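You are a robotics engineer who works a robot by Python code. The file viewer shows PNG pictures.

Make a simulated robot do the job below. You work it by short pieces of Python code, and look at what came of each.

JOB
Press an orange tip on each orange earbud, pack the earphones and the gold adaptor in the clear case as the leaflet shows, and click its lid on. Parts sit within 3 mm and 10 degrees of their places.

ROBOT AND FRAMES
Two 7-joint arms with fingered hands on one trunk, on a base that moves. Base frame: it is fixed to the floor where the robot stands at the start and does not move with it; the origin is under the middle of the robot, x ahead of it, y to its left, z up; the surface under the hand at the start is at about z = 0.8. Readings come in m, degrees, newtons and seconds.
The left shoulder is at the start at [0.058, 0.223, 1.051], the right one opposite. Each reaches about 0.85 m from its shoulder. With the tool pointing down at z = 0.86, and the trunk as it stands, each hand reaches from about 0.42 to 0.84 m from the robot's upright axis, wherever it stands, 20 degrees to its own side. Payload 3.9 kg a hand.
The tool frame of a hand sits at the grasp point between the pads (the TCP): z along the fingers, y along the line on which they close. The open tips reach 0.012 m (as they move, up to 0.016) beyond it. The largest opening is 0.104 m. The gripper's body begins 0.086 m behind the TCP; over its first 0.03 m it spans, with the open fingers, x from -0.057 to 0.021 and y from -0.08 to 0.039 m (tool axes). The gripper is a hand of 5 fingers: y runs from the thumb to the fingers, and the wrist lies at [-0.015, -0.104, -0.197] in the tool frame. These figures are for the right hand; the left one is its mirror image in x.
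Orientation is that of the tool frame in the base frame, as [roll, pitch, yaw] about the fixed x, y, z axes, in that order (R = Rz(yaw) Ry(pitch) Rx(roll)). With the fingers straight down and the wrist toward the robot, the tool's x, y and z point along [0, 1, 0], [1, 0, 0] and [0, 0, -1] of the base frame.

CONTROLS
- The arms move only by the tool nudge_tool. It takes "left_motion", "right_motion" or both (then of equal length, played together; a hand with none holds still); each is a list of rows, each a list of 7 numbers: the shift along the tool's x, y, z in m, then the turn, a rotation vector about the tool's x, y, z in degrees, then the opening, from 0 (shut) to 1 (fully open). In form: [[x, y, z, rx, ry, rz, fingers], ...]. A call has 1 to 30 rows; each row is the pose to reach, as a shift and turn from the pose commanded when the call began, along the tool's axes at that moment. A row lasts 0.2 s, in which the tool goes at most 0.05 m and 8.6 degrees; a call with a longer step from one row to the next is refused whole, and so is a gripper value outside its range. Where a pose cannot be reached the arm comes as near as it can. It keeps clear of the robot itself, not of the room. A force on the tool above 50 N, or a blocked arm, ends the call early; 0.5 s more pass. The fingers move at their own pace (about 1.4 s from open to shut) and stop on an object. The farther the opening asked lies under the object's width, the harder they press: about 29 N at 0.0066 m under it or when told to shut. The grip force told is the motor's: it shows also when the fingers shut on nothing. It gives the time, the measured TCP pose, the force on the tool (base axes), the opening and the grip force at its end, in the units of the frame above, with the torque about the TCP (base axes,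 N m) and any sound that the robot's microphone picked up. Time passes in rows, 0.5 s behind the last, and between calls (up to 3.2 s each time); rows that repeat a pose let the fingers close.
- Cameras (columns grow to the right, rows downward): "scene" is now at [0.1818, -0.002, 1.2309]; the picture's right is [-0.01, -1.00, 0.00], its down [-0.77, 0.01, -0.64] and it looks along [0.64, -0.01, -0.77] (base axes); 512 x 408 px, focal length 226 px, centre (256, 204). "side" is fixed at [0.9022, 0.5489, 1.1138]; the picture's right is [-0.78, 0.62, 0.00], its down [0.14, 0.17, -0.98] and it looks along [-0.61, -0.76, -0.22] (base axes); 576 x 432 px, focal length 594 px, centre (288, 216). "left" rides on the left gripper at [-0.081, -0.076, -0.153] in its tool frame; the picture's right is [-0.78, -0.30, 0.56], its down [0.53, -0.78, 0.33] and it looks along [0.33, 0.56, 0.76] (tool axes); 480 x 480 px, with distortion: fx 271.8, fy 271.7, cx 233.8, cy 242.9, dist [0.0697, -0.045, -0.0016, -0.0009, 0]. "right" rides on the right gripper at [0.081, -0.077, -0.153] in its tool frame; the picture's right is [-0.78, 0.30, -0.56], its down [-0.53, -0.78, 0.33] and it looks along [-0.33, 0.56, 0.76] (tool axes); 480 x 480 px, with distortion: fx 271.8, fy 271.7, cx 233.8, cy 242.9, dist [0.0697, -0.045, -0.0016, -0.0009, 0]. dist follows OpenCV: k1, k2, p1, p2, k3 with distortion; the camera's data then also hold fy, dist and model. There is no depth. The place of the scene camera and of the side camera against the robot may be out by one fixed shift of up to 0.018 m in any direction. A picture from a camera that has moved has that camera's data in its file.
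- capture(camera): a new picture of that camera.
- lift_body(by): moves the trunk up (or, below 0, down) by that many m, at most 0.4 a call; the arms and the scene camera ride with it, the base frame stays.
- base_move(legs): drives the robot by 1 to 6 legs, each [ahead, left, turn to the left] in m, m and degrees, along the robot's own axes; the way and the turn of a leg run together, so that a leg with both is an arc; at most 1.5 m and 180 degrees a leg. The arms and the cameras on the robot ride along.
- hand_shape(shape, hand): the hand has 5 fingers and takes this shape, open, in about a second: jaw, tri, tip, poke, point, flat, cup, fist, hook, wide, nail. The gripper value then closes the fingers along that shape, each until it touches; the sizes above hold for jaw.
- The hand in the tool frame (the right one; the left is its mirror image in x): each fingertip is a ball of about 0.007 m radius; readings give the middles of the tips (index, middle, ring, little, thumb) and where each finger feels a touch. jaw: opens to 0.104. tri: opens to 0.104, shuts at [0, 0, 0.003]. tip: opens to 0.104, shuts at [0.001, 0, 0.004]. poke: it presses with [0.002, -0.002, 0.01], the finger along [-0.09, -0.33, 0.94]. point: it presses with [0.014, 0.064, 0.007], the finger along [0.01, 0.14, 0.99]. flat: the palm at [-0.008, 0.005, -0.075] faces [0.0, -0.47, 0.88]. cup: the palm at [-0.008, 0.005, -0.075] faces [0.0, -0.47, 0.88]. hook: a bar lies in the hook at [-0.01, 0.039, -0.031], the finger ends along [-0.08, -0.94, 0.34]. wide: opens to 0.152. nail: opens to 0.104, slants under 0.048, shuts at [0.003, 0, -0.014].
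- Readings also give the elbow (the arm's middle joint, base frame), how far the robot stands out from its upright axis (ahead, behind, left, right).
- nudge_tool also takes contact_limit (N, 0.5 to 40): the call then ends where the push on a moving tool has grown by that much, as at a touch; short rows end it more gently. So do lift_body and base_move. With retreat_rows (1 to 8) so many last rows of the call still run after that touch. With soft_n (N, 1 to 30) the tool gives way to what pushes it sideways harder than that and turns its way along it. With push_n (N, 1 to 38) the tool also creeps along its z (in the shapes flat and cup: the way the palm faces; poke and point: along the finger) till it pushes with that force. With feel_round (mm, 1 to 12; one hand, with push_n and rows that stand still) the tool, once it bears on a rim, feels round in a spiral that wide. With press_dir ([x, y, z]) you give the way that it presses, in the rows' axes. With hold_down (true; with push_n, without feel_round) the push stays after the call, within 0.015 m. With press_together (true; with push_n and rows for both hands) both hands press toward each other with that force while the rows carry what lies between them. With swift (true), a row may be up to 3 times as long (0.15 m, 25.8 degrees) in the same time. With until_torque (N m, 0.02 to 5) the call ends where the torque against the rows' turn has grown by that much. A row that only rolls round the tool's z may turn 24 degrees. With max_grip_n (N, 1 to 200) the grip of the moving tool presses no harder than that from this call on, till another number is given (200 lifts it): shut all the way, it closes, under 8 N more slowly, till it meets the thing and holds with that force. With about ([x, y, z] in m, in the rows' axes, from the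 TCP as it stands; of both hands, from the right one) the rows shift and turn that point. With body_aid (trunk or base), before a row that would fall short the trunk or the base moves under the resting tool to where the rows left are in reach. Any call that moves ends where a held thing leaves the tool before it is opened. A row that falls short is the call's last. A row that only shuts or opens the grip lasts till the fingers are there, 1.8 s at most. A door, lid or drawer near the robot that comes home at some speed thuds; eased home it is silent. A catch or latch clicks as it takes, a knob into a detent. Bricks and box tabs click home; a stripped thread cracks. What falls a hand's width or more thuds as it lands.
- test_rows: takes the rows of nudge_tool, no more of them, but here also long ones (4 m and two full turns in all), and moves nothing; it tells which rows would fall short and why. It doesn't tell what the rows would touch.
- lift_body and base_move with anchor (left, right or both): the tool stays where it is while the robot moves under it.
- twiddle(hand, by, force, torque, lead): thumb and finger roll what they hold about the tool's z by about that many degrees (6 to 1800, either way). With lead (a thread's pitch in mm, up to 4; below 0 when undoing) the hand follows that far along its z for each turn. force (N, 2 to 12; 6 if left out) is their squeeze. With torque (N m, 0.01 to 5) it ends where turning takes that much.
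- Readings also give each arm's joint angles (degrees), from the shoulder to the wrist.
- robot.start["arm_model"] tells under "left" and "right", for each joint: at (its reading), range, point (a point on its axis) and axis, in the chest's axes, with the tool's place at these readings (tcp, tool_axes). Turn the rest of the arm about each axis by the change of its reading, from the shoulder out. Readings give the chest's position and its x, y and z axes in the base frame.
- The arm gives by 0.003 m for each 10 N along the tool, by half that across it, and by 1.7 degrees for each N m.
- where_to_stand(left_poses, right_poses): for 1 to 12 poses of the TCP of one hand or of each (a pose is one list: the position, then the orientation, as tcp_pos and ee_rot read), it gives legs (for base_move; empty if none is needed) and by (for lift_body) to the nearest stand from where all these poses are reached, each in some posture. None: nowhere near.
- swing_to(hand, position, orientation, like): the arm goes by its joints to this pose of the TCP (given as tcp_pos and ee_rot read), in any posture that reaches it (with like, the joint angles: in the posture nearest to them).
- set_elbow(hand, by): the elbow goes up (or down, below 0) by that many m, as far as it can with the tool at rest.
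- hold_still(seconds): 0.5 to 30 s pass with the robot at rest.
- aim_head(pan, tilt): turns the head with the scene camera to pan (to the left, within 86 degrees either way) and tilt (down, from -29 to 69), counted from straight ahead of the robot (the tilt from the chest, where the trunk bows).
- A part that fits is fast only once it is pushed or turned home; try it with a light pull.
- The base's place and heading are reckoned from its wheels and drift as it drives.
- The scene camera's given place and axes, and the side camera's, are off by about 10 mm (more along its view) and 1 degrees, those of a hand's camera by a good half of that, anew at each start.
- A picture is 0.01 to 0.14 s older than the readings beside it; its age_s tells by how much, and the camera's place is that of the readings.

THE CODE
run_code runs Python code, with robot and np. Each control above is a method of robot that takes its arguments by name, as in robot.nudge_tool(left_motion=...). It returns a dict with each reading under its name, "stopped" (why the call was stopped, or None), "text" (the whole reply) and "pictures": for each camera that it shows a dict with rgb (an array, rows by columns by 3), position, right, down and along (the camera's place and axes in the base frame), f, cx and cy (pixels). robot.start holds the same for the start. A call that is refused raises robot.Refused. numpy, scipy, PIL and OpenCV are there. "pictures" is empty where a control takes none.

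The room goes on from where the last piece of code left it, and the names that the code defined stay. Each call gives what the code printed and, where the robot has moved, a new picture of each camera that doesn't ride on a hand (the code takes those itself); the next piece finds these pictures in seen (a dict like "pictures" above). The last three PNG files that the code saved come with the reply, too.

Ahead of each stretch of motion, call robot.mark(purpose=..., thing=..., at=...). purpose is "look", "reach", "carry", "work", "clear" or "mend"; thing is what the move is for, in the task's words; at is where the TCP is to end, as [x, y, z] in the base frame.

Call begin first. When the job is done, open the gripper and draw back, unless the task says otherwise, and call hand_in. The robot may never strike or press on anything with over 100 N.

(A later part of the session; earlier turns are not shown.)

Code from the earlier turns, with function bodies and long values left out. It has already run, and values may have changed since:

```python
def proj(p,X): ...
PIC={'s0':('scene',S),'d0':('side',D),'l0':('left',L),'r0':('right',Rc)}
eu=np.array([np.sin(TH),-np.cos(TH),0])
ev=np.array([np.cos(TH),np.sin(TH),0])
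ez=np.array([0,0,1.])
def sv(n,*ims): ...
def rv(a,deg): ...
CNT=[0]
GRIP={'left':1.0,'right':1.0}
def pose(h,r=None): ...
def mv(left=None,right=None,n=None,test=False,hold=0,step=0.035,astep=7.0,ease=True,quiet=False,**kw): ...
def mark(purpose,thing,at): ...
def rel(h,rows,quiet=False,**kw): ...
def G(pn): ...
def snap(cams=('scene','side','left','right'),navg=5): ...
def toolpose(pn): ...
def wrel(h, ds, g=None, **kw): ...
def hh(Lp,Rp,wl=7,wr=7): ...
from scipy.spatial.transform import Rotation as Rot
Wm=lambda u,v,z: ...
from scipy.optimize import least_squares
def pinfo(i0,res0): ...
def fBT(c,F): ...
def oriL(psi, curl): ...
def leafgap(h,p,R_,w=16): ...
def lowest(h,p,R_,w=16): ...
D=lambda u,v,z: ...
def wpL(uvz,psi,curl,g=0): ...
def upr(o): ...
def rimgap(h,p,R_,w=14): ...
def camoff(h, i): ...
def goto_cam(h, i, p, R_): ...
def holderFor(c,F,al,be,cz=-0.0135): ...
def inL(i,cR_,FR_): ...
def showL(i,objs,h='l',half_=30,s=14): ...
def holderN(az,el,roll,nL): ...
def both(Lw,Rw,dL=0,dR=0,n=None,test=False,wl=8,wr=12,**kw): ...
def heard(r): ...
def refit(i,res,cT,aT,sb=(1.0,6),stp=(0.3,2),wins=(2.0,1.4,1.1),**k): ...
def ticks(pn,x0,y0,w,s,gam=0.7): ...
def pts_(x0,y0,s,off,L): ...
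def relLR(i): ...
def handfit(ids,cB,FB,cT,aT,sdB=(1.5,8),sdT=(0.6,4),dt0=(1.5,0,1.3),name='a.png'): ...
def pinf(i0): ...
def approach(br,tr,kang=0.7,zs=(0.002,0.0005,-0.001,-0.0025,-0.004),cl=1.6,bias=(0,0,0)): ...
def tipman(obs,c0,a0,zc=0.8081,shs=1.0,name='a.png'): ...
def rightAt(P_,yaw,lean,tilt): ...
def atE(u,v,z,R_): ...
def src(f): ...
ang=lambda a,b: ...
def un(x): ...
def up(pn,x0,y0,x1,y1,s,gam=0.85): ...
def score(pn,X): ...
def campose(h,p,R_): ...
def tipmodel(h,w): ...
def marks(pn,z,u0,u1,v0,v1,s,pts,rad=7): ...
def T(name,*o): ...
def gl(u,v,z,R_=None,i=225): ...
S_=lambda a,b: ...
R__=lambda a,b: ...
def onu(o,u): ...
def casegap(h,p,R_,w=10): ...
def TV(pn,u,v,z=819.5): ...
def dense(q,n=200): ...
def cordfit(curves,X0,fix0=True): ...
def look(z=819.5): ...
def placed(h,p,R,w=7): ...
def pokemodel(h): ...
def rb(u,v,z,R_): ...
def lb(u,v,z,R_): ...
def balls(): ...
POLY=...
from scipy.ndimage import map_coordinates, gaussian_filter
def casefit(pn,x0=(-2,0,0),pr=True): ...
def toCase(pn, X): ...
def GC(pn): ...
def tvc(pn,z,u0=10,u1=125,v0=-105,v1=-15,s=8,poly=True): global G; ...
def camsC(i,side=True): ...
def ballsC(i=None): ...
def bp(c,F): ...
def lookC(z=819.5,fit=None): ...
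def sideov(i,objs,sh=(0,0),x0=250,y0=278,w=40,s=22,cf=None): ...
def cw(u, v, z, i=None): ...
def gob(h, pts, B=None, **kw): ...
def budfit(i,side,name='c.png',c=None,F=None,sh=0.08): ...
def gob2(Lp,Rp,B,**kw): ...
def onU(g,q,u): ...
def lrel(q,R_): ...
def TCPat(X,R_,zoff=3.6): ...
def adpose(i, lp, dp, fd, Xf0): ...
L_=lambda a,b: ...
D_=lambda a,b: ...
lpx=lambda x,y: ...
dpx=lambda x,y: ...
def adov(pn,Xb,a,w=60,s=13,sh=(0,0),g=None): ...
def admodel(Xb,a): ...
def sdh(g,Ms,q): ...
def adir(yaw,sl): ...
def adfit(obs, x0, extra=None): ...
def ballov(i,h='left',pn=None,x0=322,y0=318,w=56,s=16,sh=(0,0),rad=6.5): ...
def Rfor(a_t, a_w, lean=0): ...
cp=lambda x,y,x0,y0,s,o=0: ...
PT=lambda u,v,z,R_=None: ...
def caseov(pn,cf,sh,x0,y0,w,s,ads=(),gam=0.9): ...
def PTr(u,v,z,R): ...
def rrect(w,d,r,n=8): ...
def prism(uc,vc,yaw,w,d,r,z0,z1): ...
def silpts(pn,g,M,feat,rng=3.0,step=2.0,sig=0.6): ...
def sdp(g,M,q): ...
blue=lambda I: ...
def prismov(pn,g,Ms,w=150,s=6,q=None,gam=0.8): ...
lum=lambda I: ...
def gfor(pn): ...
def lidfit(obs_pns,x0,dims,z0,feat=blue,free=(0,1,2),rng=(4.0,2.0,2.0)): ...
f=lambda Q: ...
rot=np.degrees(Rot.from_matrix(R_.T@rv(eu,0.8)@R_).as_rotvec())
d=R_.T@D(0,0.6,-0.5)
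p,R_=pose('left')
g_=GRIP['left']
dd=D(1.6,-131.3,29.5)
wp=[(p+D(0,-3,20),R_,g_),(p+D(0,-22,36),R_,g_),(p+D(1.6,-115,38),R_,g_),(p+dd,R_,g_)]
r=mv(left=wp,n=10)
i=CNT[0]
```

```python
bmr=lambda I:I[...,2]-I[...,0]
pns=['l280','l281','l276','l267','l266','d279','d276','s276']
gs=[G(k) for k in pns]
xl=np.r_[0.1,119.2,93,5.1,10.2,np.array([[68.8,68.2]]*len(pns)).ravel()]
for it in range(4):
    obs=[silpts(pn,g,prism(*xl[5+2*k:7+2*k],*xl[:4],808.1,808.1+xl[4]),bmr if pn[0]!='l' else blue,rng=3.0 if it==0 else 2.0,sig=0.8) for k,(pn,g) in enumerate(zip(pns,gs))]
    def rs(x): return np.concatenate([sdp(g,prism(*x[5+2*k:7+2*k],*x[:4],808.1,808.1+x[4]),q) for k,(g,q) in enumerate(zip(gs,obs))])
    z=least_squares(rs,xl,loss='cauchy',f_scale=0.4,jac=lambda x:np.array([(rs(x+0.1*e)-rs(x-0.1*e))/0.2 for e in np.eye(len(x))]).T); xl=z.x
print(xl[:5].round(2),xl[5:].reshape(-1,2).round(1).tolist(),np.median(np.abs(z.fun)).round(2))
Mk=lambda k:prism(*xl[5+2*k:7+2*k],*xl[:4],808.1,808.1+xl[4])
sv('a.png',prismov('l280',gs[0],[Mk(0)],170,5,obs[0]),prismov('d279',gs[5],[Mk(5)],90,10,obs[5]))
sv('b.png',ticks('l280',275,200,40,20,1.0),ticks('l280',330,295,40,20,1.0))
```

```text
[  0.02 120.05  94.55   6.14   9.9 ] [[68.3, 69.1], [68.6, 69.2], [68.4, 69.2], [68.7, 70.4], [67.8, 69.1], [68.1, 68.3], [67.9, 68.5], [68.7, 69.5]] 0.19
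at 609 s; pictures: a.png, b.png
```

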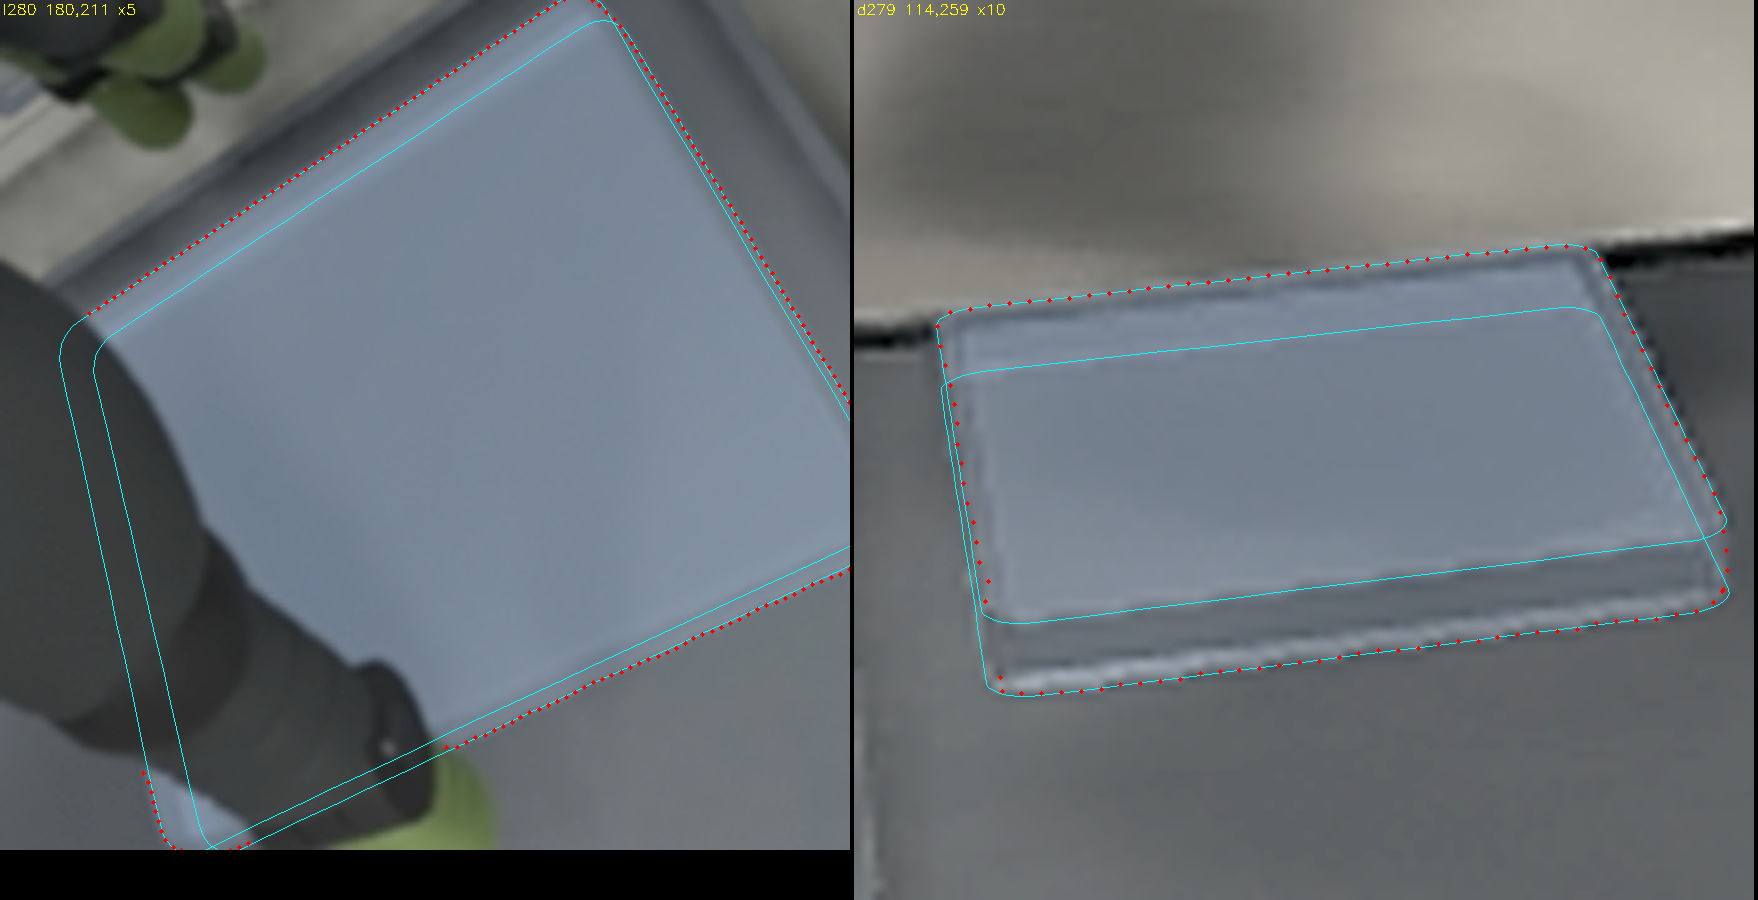

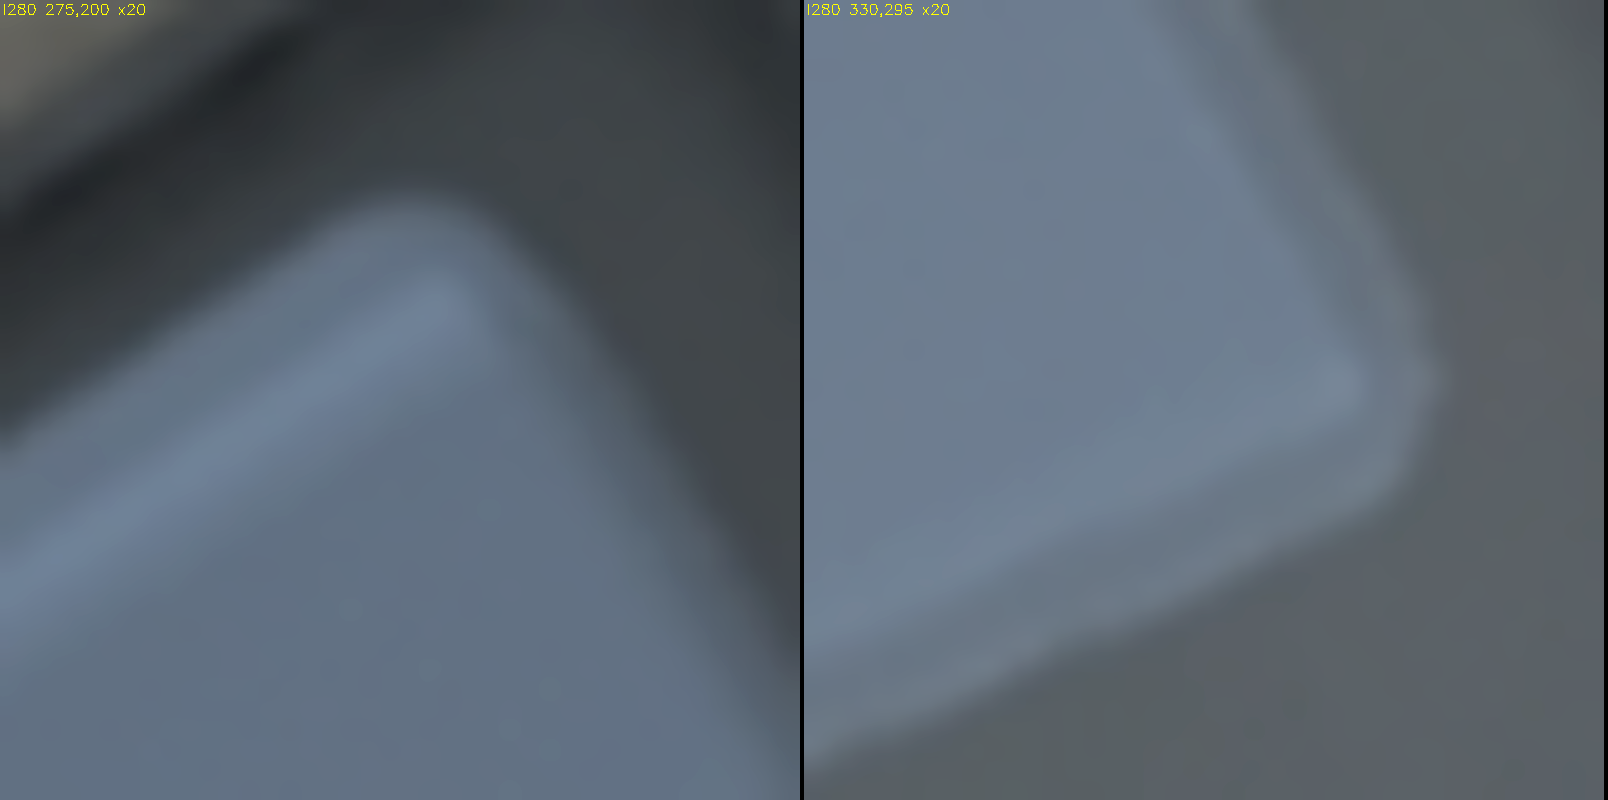

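```python
def camsh(g,t):
    g=dict(g); g['position']=np.array(g['position'])+D(*t[:3])
    if len(t)>3:
        Rz_=rv(ez,t[3]); Cw=Wm(69,-61,820); g['position']=Cw+Rz_@(g['position']-Cw)
        for k in ('right','down','along'): g[k]=Rz_@np.array(g[k])
    return g
def polysamp(step=2.0):
    X=[];N=[]
    for Q in POLY:
        Q=np.array(Q,float); ar=np.sum(Q[:,0]*np.roll(Q[:,1],-1)-np.roll(Q[:,0],-1)*Q[:,1])
        for a,b in zip(Q,np.roll(Q,-1,0)):
            L=np.linalg.norm(b-a); t=(b-a)/L; n=np.array([t[1],-t[0]])*np.sign(ar)
            for s in np.arange(1.5,L-1.4,step): X.append(Wm(*(a+t*s),819.5)); N.append(D(t[0],t[1],0)); N[-1]=np.r_[N[-1],D(n[0],n[1],0)]
    return np.array(X),np.array(N)
PX,PN=polysamp()
def polyobs(pn,g,rng=2.0,sig=0.6,keep=0.55):
    I=PIC[pn][1]['rgb'].astype(float); F=gaussian_filter(I[...,1],sig); OR=gaussian_filter(I[...,0]-I[...,2],1.0)
    q=proj(g,PX); t=proj(g,PX+PN[:,:3])-q; t/=np.linalg.norm(t,axis=1)[:,None]; n=np.c_[t[:,1],-t[:,0]]; n*=np.sign(((proj(g,PX+PN[:,3:])-q)*n).sum(1))[:,None]
    ks=np.arange(-rng,rng+.01,0.1); out=[]
    for k in range(len(q)):
        s=q[k]+ks[:,None]*n[k]; v=map_coordinates(F,[s[:,1],s[:,0]],order=3,mode='nearest',prefilter=False); gr=np.gradient(v)*10; j=np.argmax(gr)
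        o=map_coordinates(OR,[s[:,1],s[:,0]],order=1); 
        if 1<j<len(ks)-2 and abs(o[0]-o[-1])<14 and v[-1]>70: out.append((k,*s[j],*n[k],gr[j]))
    out=np.array(out); return out[out[:,5]>np.quantile(out[:,5],1-keep)]
def polyres(g,ob): return ((proj(g,PX[ob[:,0].astype(int)])-ob[:,1:3])*ob[:,3:5]).sum(1)
def lsq(rs,x0,fs=0.4,h=0.1):
    z=least_squares(rs,np.array(x0,float),loss='cauchy',f_scale=fs,jac=lambda x:np.array([(rs(x+h*e)-rs(x-h*e))/(2*h) for e in np.eye(len(x))]).T); return z
def regcam(pn,t0,g0=None,rngs=(3,2,1.5),zs=1.5,keep=0.7):
    g0=g0 or G(pn); t=np.array(t0,float)
    for rg in rngs:
        ob=polyobs(pn,camsh(g0,t),rg,keep=keep); z=lsq(lambda x:np.r_[polyres(camsh(g0,x),ob),0.4*x[2]/zs,0.4*x[3]/0.5],t); t=z.x
    print(pn,t.round(2),len(ob),np.median(np.abs(z.fun)).round(2)); return camsh(g0,t),ob
REG={}
for pn,t0 in (('l276',(-2,2.4,0,0)),('l279',(-2,2.6,0,0)),('r279',(-4,0.7,0,0)),('r280',(-4,0.7,0,0)),('r282',(-4,0.7,0,0)),('l283',(-2.5,2.4,0,0)),('r283',(-4,0.7,0,0))): REG[pn]=regcam(pn,t0)
def polyov(pn,g,ob,w=170,s=5):
    im=prismov(pn,g,[[np.array([Wm(u,v,819.5) for u,v in Q]) for Q in POLY]],w,s,ob[:,1:3]); return im
sv('a.png',polyov('l283',*REG['l283']),polyov('r280',*REG['r280'],100,9))
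```

```text
l276 [-2.13  3.18 -0.8  -0.35] 87 0.11
l279 [-2.95  3.27  0.29 -0.28] 58 0.08
r279 [-3.3   0.98 -0.28 -0.07] 68 0.15
r280 [-1.95  2.34  1.14  0.64] 65 0.18
r282 [-3.52  3.14  0.22  0.17] 71 0.21
l283 [-2.34  3.5  -0.83 -0.33] 147 0.17
r283 [-4.1   3.16 -0.12  0.11] 163 0.19
at 609 s; pictures: a.png
```

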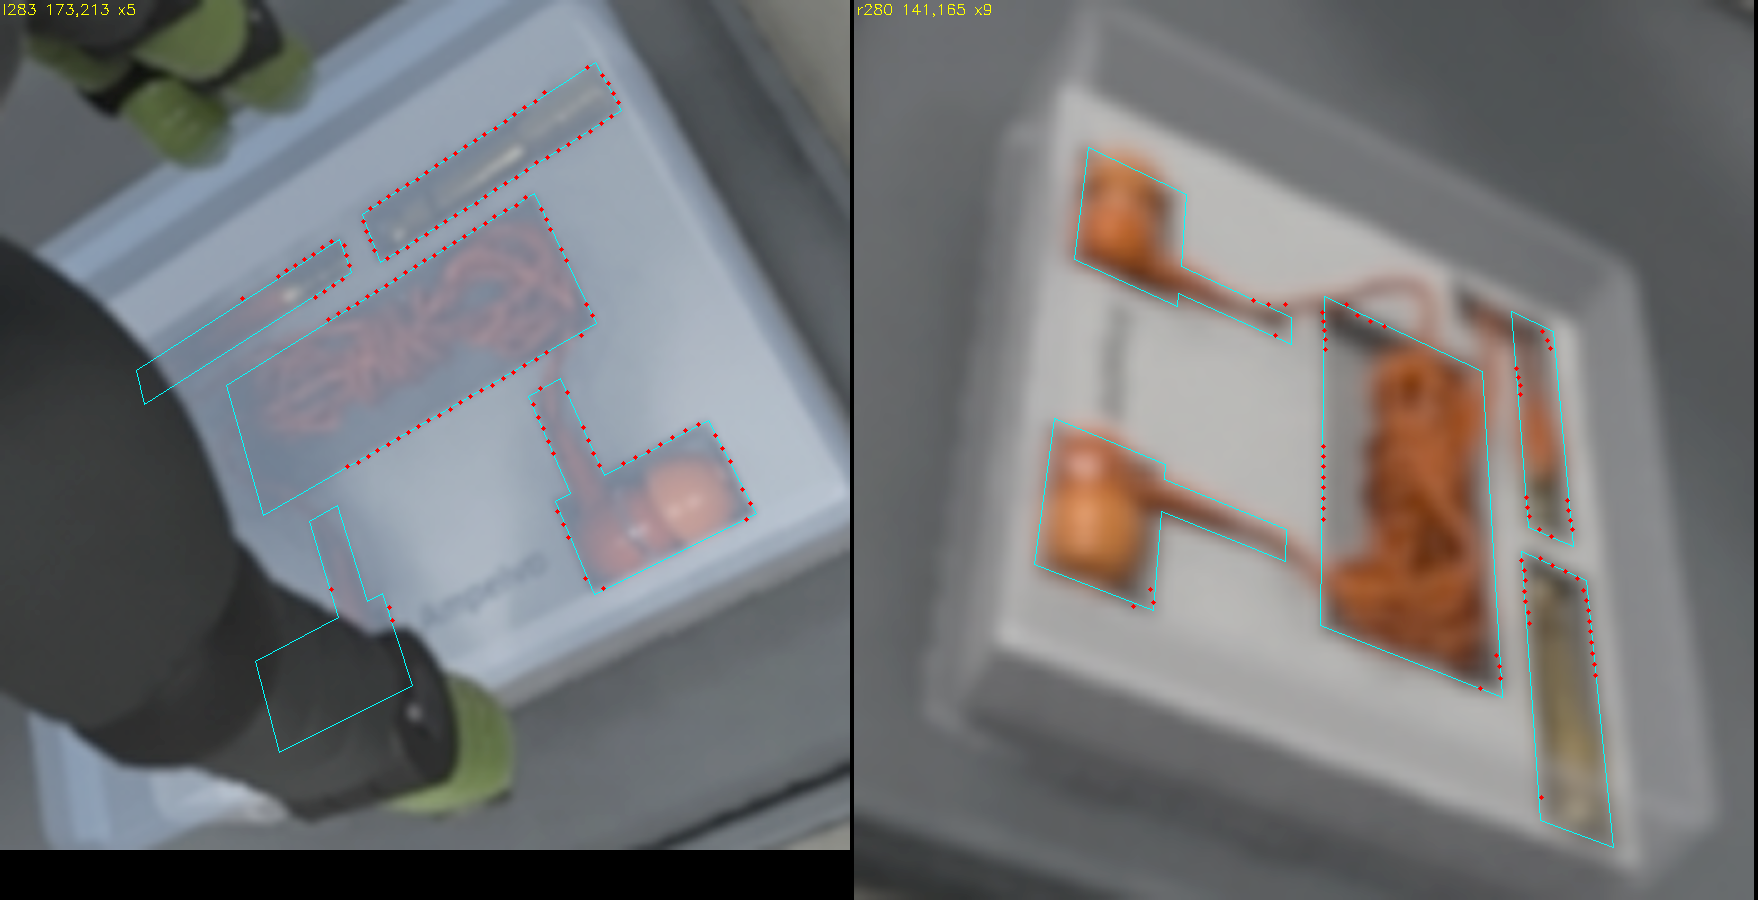

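```python
pns=['l276','l279','r279','r280','r282']
xk=np.array([68.9,-60.8,0,112,86,5,832,-3,1.5,0.])
gd0=G('d279')
for it in range(3):
    M=prism(*xk[:6],808.1,xk[6]); obs=[(REG[pn][0],silpts(pn,REG[pn][0],M,lum,rng=2.5 if it==0 else 1.5)) for pn in pns]
    def rs(x): M=prism(*x[:6],808.1,x[6]); return np.concatenate([sdp(g,M,q) for g,q in obs])
    z=lsq(rs,xk[:7]); xk[:7]=z.x; print(z.x.round(2),np.median(np.abs(z.fun)).round(2))
Mc=prism(*xk[:6],808.1,xk[6])
sv('a.png',prismov('l283',REG['l283'][0],[Mc],200,4),prismov('r280',REG['r280'][0],[Mc],120,8,obs[3][1]))
for t in ((-3,1.5,0),(-3,2.5,0)):
    g=camsh(gd0,t); sv('b.png' if t[1]==1.5 else 'c.png',prismov('d279',g,[Mc,[np.array([Wm(u,v,819.5) for u,v in Q]) for Q in POLY+[[(15.7,-20.5),(122,-20.5),(122,-100.7),(15.7,-100.7)]]]],90,20)[350:1500])
```

```text
[ 68.71 -60.61   0.02 111.43  85.58   4.77 831.88] 0.13
[ 68.7  -60.61   0.03 111.44  85.6    4.81 831.87] 0.11
[ 68.7  -60.61   0.02 111.44  85.6    4.8  831.87] 0.11
at 609 s; pictures: a.png, b.png, c.png
```

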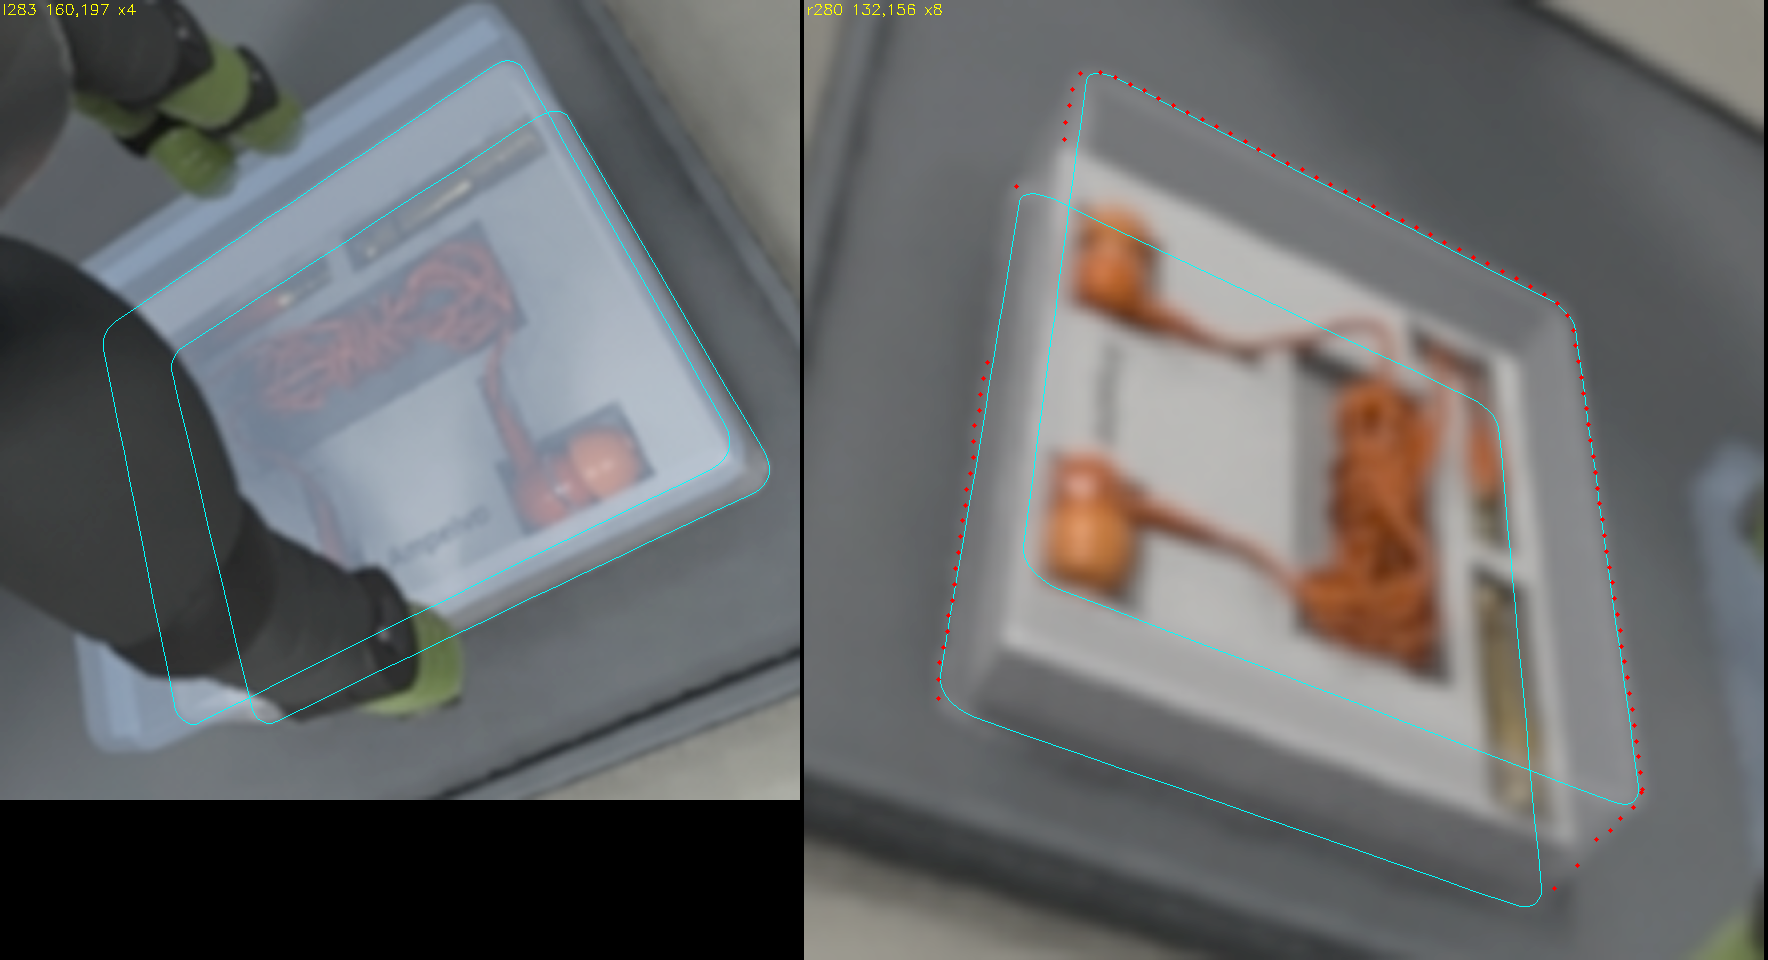

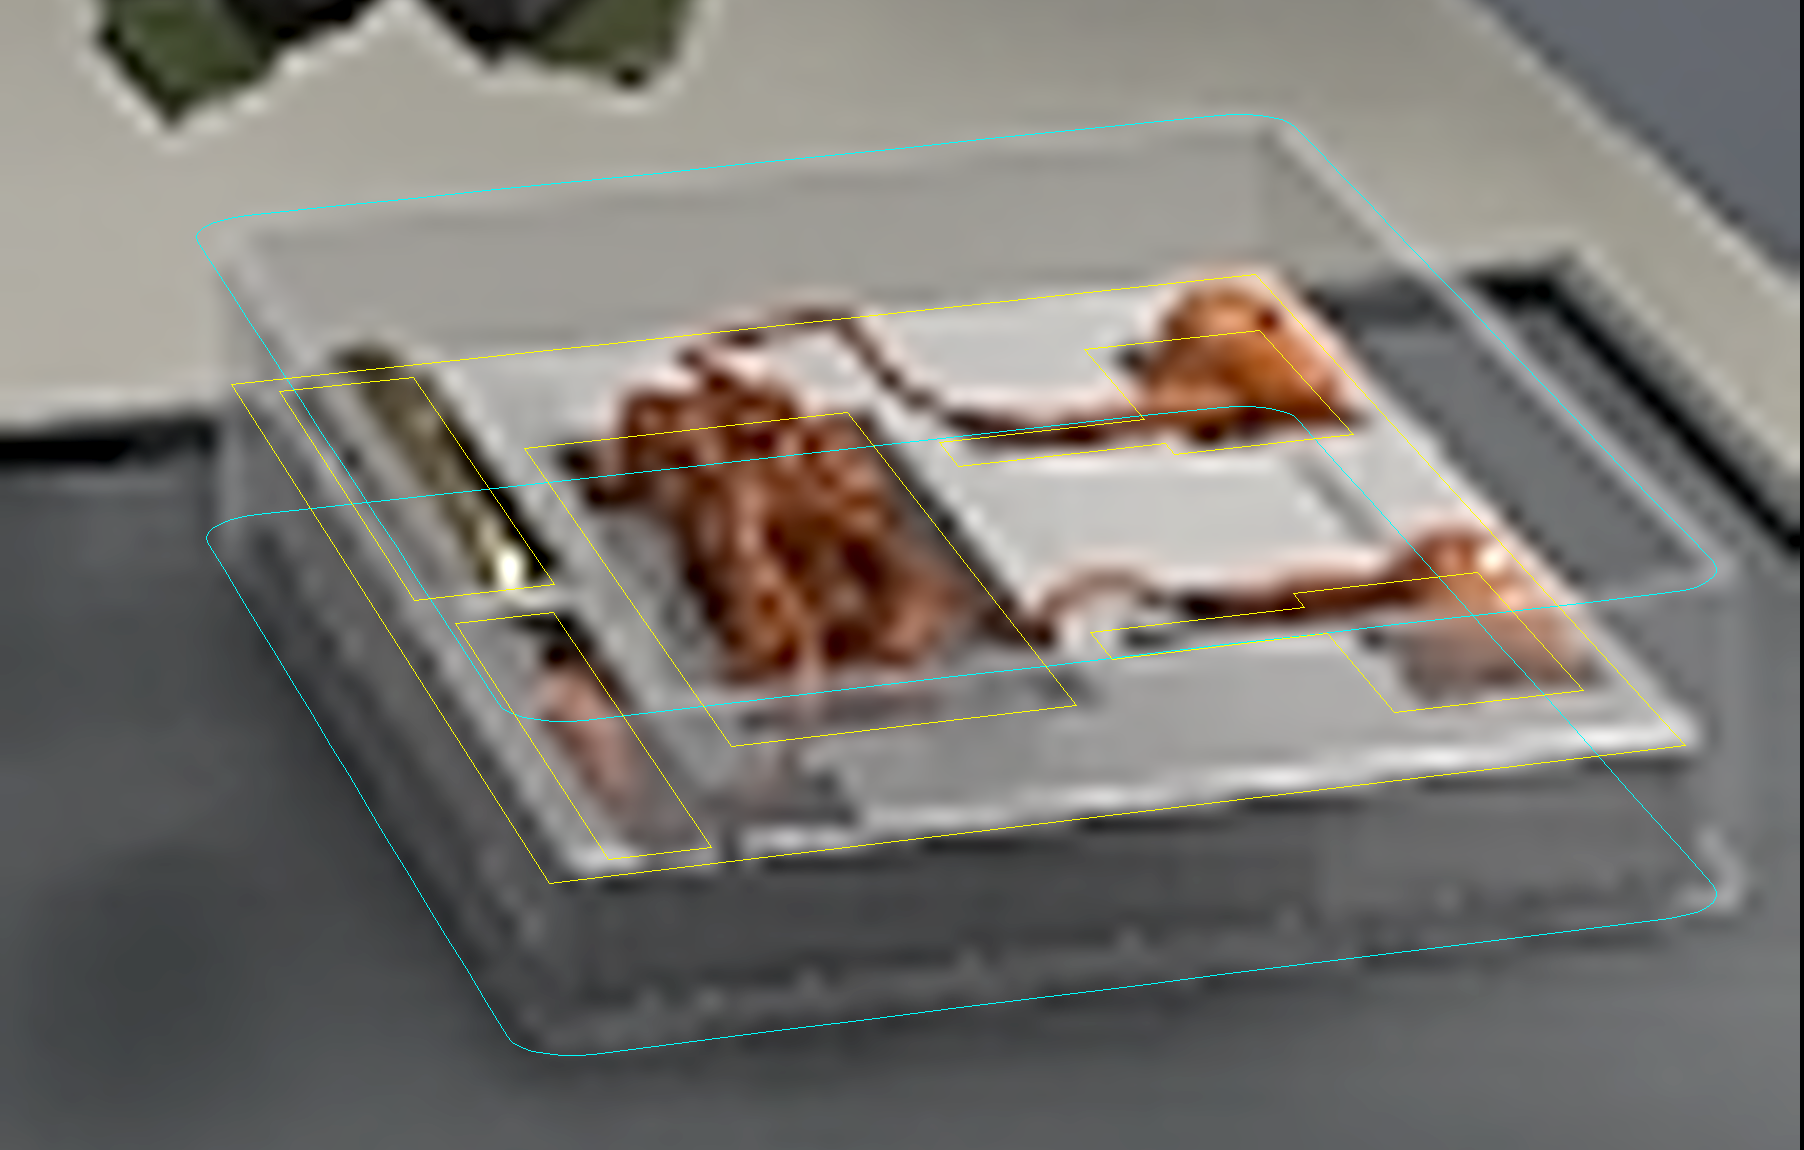

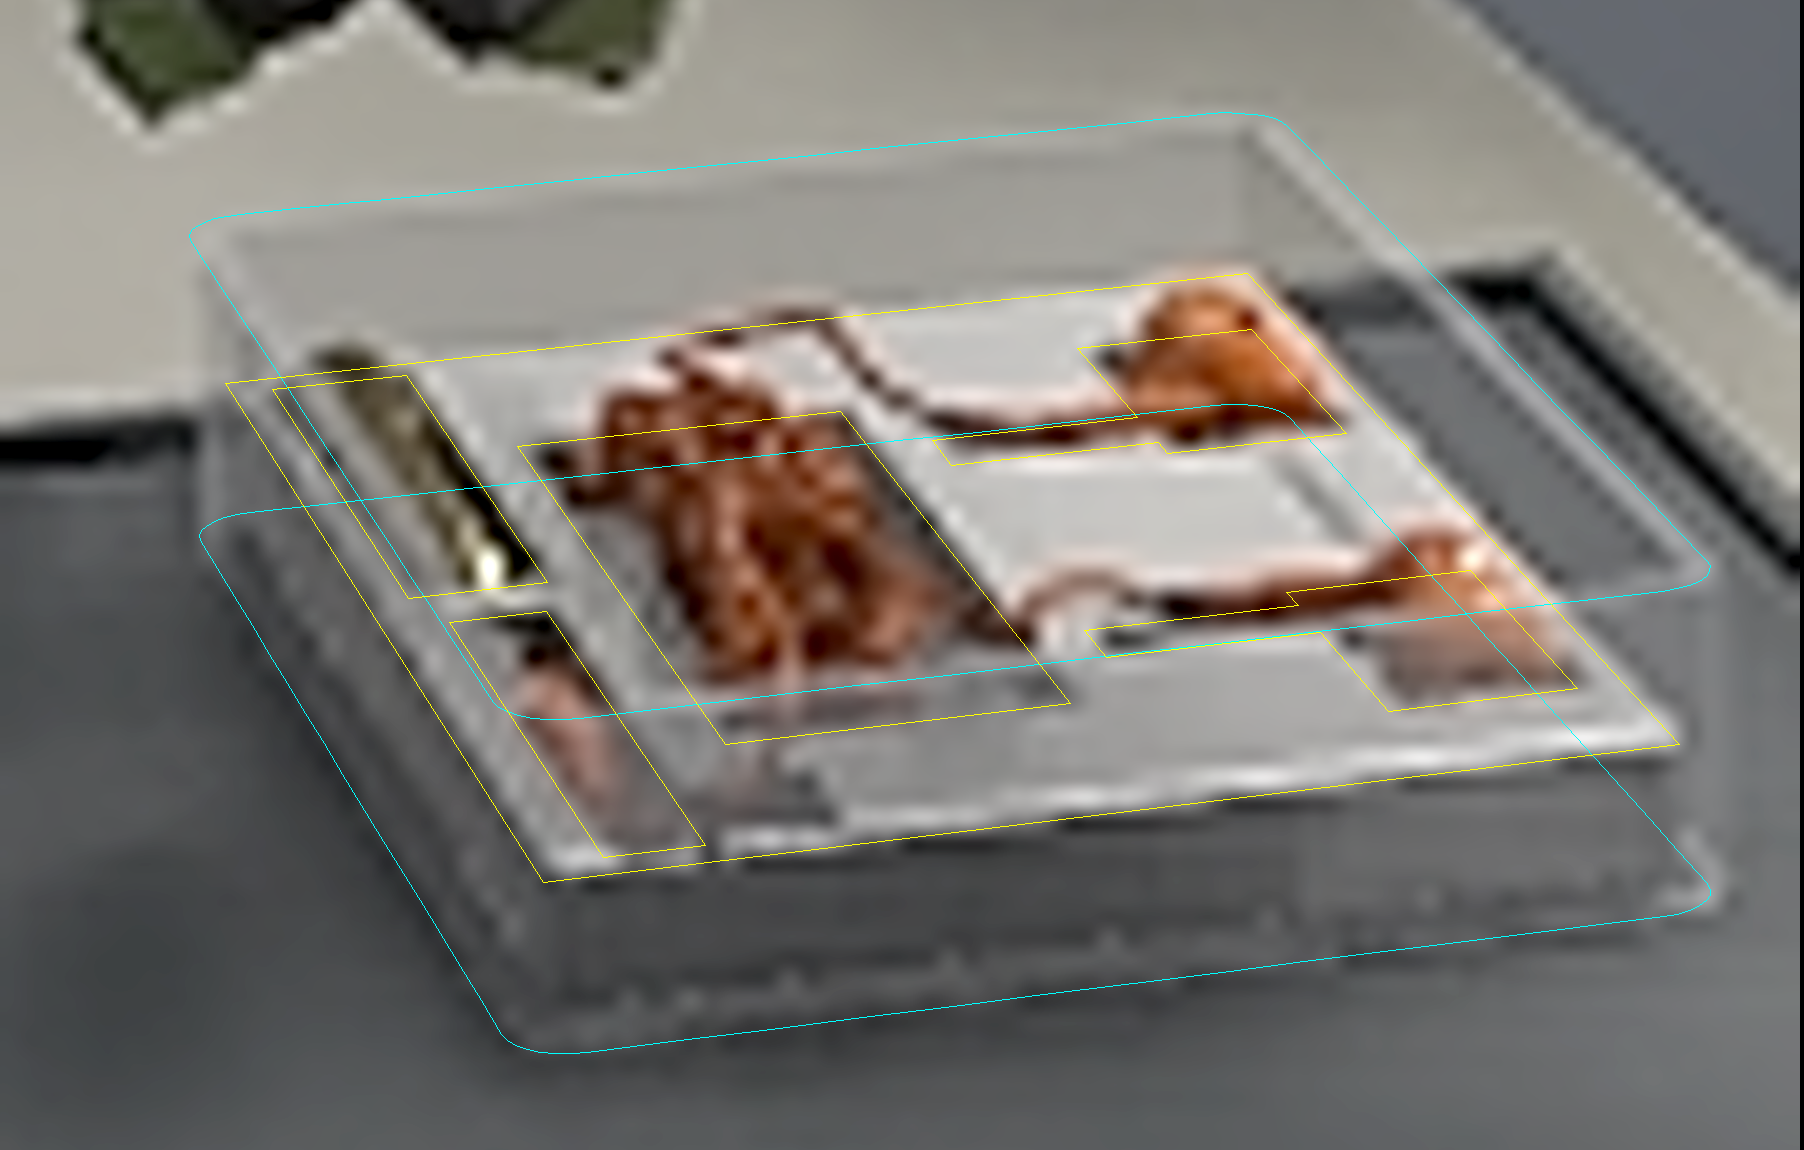

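```python
LD=(120.1,94.55,6.1,9.9); L0=prism(0,0,0,*LD[:3],0,LD[3]); L0=[m-Wm(0,0,0) for m in L0]
def lidM(x):  # u,v,z of the bottom's middle; yaw; pitch about v; roll about u
    R_=rv(eu,x[5])@rv(ev,x[4])@rv(ez,x[3]); return [Wm(*x[:3])+m@R_.T for m in L0]
def lid6(views,x0,rngs=(4,2.5,1.5),prior=None,pr=True):
    x=np.array(x0,float)
    for rg in rngs:
        obs=[silpts(pn,g,lidM(x),ft_,rng=rg,sig=0.8) for pn,g,ft_ in views]
        def rs(y): M=lidM(y); return np.concatenate([sdp(v[1],M,q) for v,q in zip(views,obs)])
        z=lsq(rs,x); x=z.x
    if pr: print([v[0] for v in views],x.round(2),np.median(np.abs(z.fun)).round(2),'sd',(0.4*np.sqrt(np.diag(np.linalg.inv(z.jac.T@z.jac)))).round(2))
    return x,obs
gD=camsh(G('d283'),(-3,3.1,0))
V=[('l282',REG['l283'][0],blue),('r283',REG['r283'][0],bmr),('d283',gD,bmr)]
xL,ob=lid6(V,[68.7,-60.6,837.5,0,0,0])
for sub in ([0],[0,1],[0,2],[1,2]): lid6([V[k] for k in sub],xL,rngs=(1.5,))
sv('a.png',prismov('r283',V[1][1],[lidM(xL),Mc],120,8,ob[1]),prismov('d283',gD,[lidM(xL),Mc],96,10,ob[2]))
sv('b.png',prismov('l283',V[0][1],[lidM(xL),Mc],220,5,ob[0]))
```

```text
['l282', 'r283', 'd283'] [ 66.88 -59.44 837.09  -0.86   0.93  -0.16] 0.2 sd [0.04 0.05 0.08 0.05 0.07 0.1 ]
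['l282'] [ 66.83 -59.31 836.78  -0.89   0.81  -0.11] 0.08 sd [0.05 0.06 0.12 0.06 0.15 0.14]
['l282', 'r283'] [ 66.83 -59.38 836.92  -0.86   0.89  -0.07] 0.14 sd [0.04 0.05 0.08 0.05 0.08 0.1 ]
['l282', 'd283'] [ 66.9  -59.42 837.05  -0.91   0.72  -0.23] 0.15 sd [0.04 0.05 0.09 0.05 0.11 0.11]
['r283', 'd283'] [ 67.35 -59.97 837.53  -0.52   1.02  -0.25] 0.2 sd [0.14 0.12 0.09 0.17 0.07 0.14]
at 609 s; pictures: a.png, b.png
```

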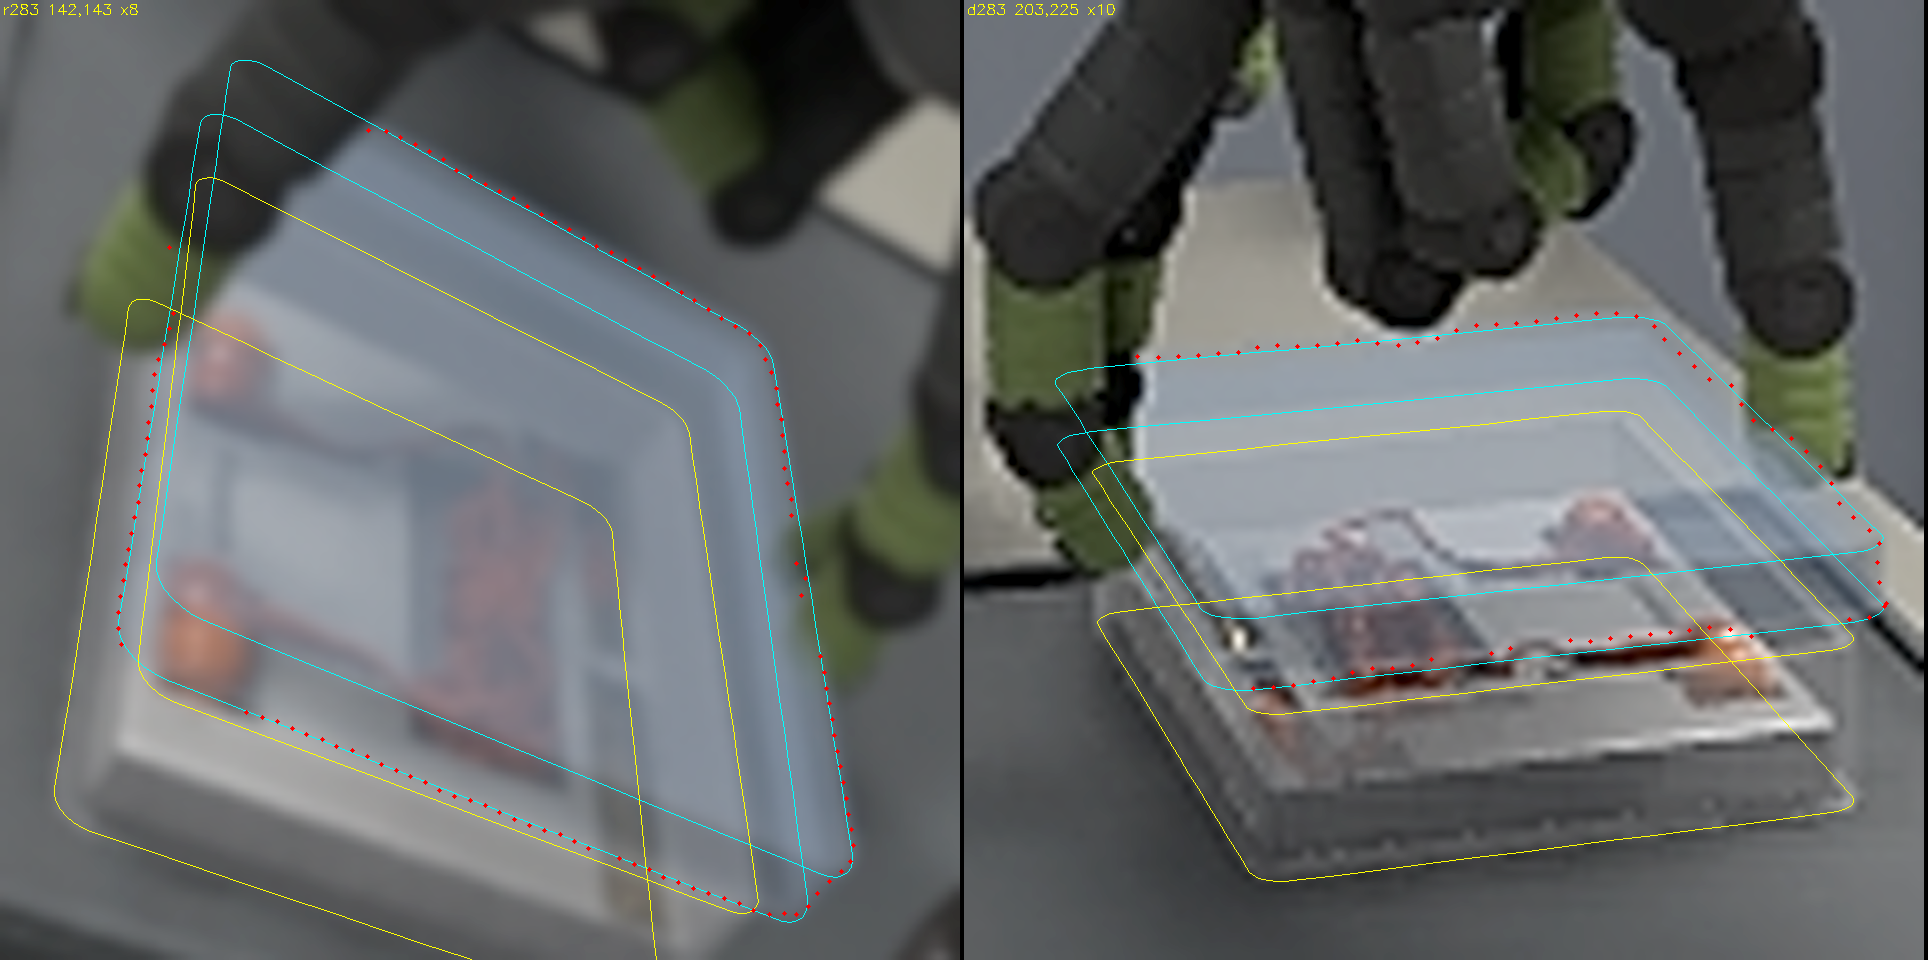

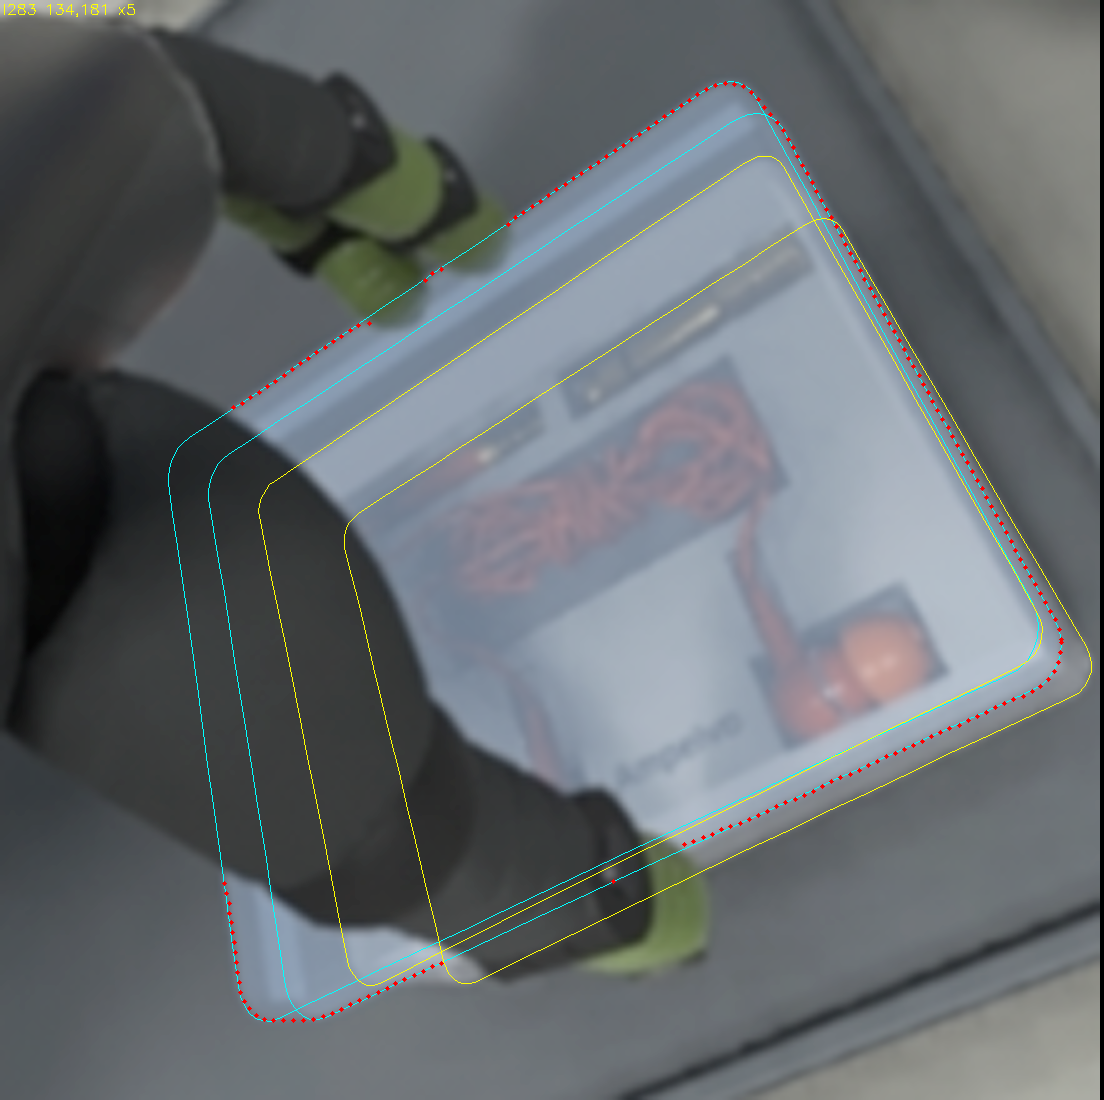

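```python
p,R_=pose('left'); pcC=toolpose('l283')[0]+D(-2.34,3.5,-0.83)
dR=(rv(eu,xL[5])@rv(ev,xL[4])@rv(ez,xL[3]-0.02)).T; off=pcC-Wm(*xL[:3]); print(off*1000)
rot=np.degrees(Rot.from_matrix(R_.T@dR@R_).as_rotvec())
sh=lambda z:R_.T@(Wm(68.7,-60.6,z)+dR@off-pcC)
mark('carry','lid',p+R_@sh(825))
rows=[[*sh(z),*rot,GRIP['left']] for z in (835.5,833.5,831,828.5,826,824)]
r=rel('left',rows,contact_limit=4.0); heard(r); print(r['left_fingertips'],r.get('left_touch'))
snap(navg=10); i=CNT[0]
def lidlook(i,x0):
    a=regcam('l%d'%i,(-2.4,3.3,-0.5,-0.3))[0]; b=regcam('r%d'%i,(-3.7,3.1,0,0.1))[0]; gD_=camsh(G('d%d'%i),(-3,3.1,0))
    V=[('l%d'%i,a,blue),('r%d'%i,b,bmr),('d%d'%i,gD_,bmr)]; x,ob=lid6(V,x0)
    sv('a.png',prismov('r%d'%i,b,[lidM(x),Mc],120,8,ob[1]),prismov('d%d'%i,gD_,[lidM(x),Mc],96,10,ob[2]))
    sv('b.png',prismov('l%d'%i,a,[lidM(x),Mc],220,4,ob[0]),ticks('d%d'%i,205,245,96,10,0.8)); return x,V
zz=xL[2]+(pose('left')[0][2]-p[2])*1000; print(zz)
xL2,V=lidlook(i,[68.7,-60.6,zz,0,0,0])
```

```text
[-1.195 -0.957 10.568]
stopped: None | clock 610.9 | {'left_touch': [[-0.0088, 0.0482, 0.0026], [0.0095, 0.0482, 0.0038], None, None, [-0.0009, -0.0461, 0.0007]], "left joints allow a turn about the tool's z of": [190.0, -100.0], 'stops so far': 1}
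left uvz [ 72.4   -64.577 835.2  ] rot [178.8, 1.0, 70.5] F [0.6, 1.1, 1.6] T [-0.03, -0.02, 0.02] w 0.0888 gf 14.2 idx [-0.0094, 0.0525, 0.0046] th [0.0, -0.0507, 0.0031] q [93.0, 4.7, -87.8, 109.3, 46.4, -88.9, 84.2]
[[-0.0094, 0.0525, 0.0046], [0.0094, 0.0523, 0.0043], [0.0251, -0.0047, -0.0648], [0.0371, -0.0057, -0.0712], [0.0, -0.0507, 0.0031]] [[-0.0088, 0.0482, 0.0026], [0.0095, 0.0482, 0.0038], None, None, [-0.0009, -0.0461, 0.0007]]
snap 284
824.6891881420046
l284 [-2.34  3.9  -1.22 -0.54] 141 0.18
r284 [-5.23  4.48 -1.08 -0.52] 159 0.2
['l284', 'r284', 'd284'] [ 68.35 -60.39 824.45  -0.11   0.33  -0.18] 0.19 sd [0.04 0.04 0.07 0.05 0.06 0.09]
at 611 s; pictures: scene, side, a.png, b.png
```

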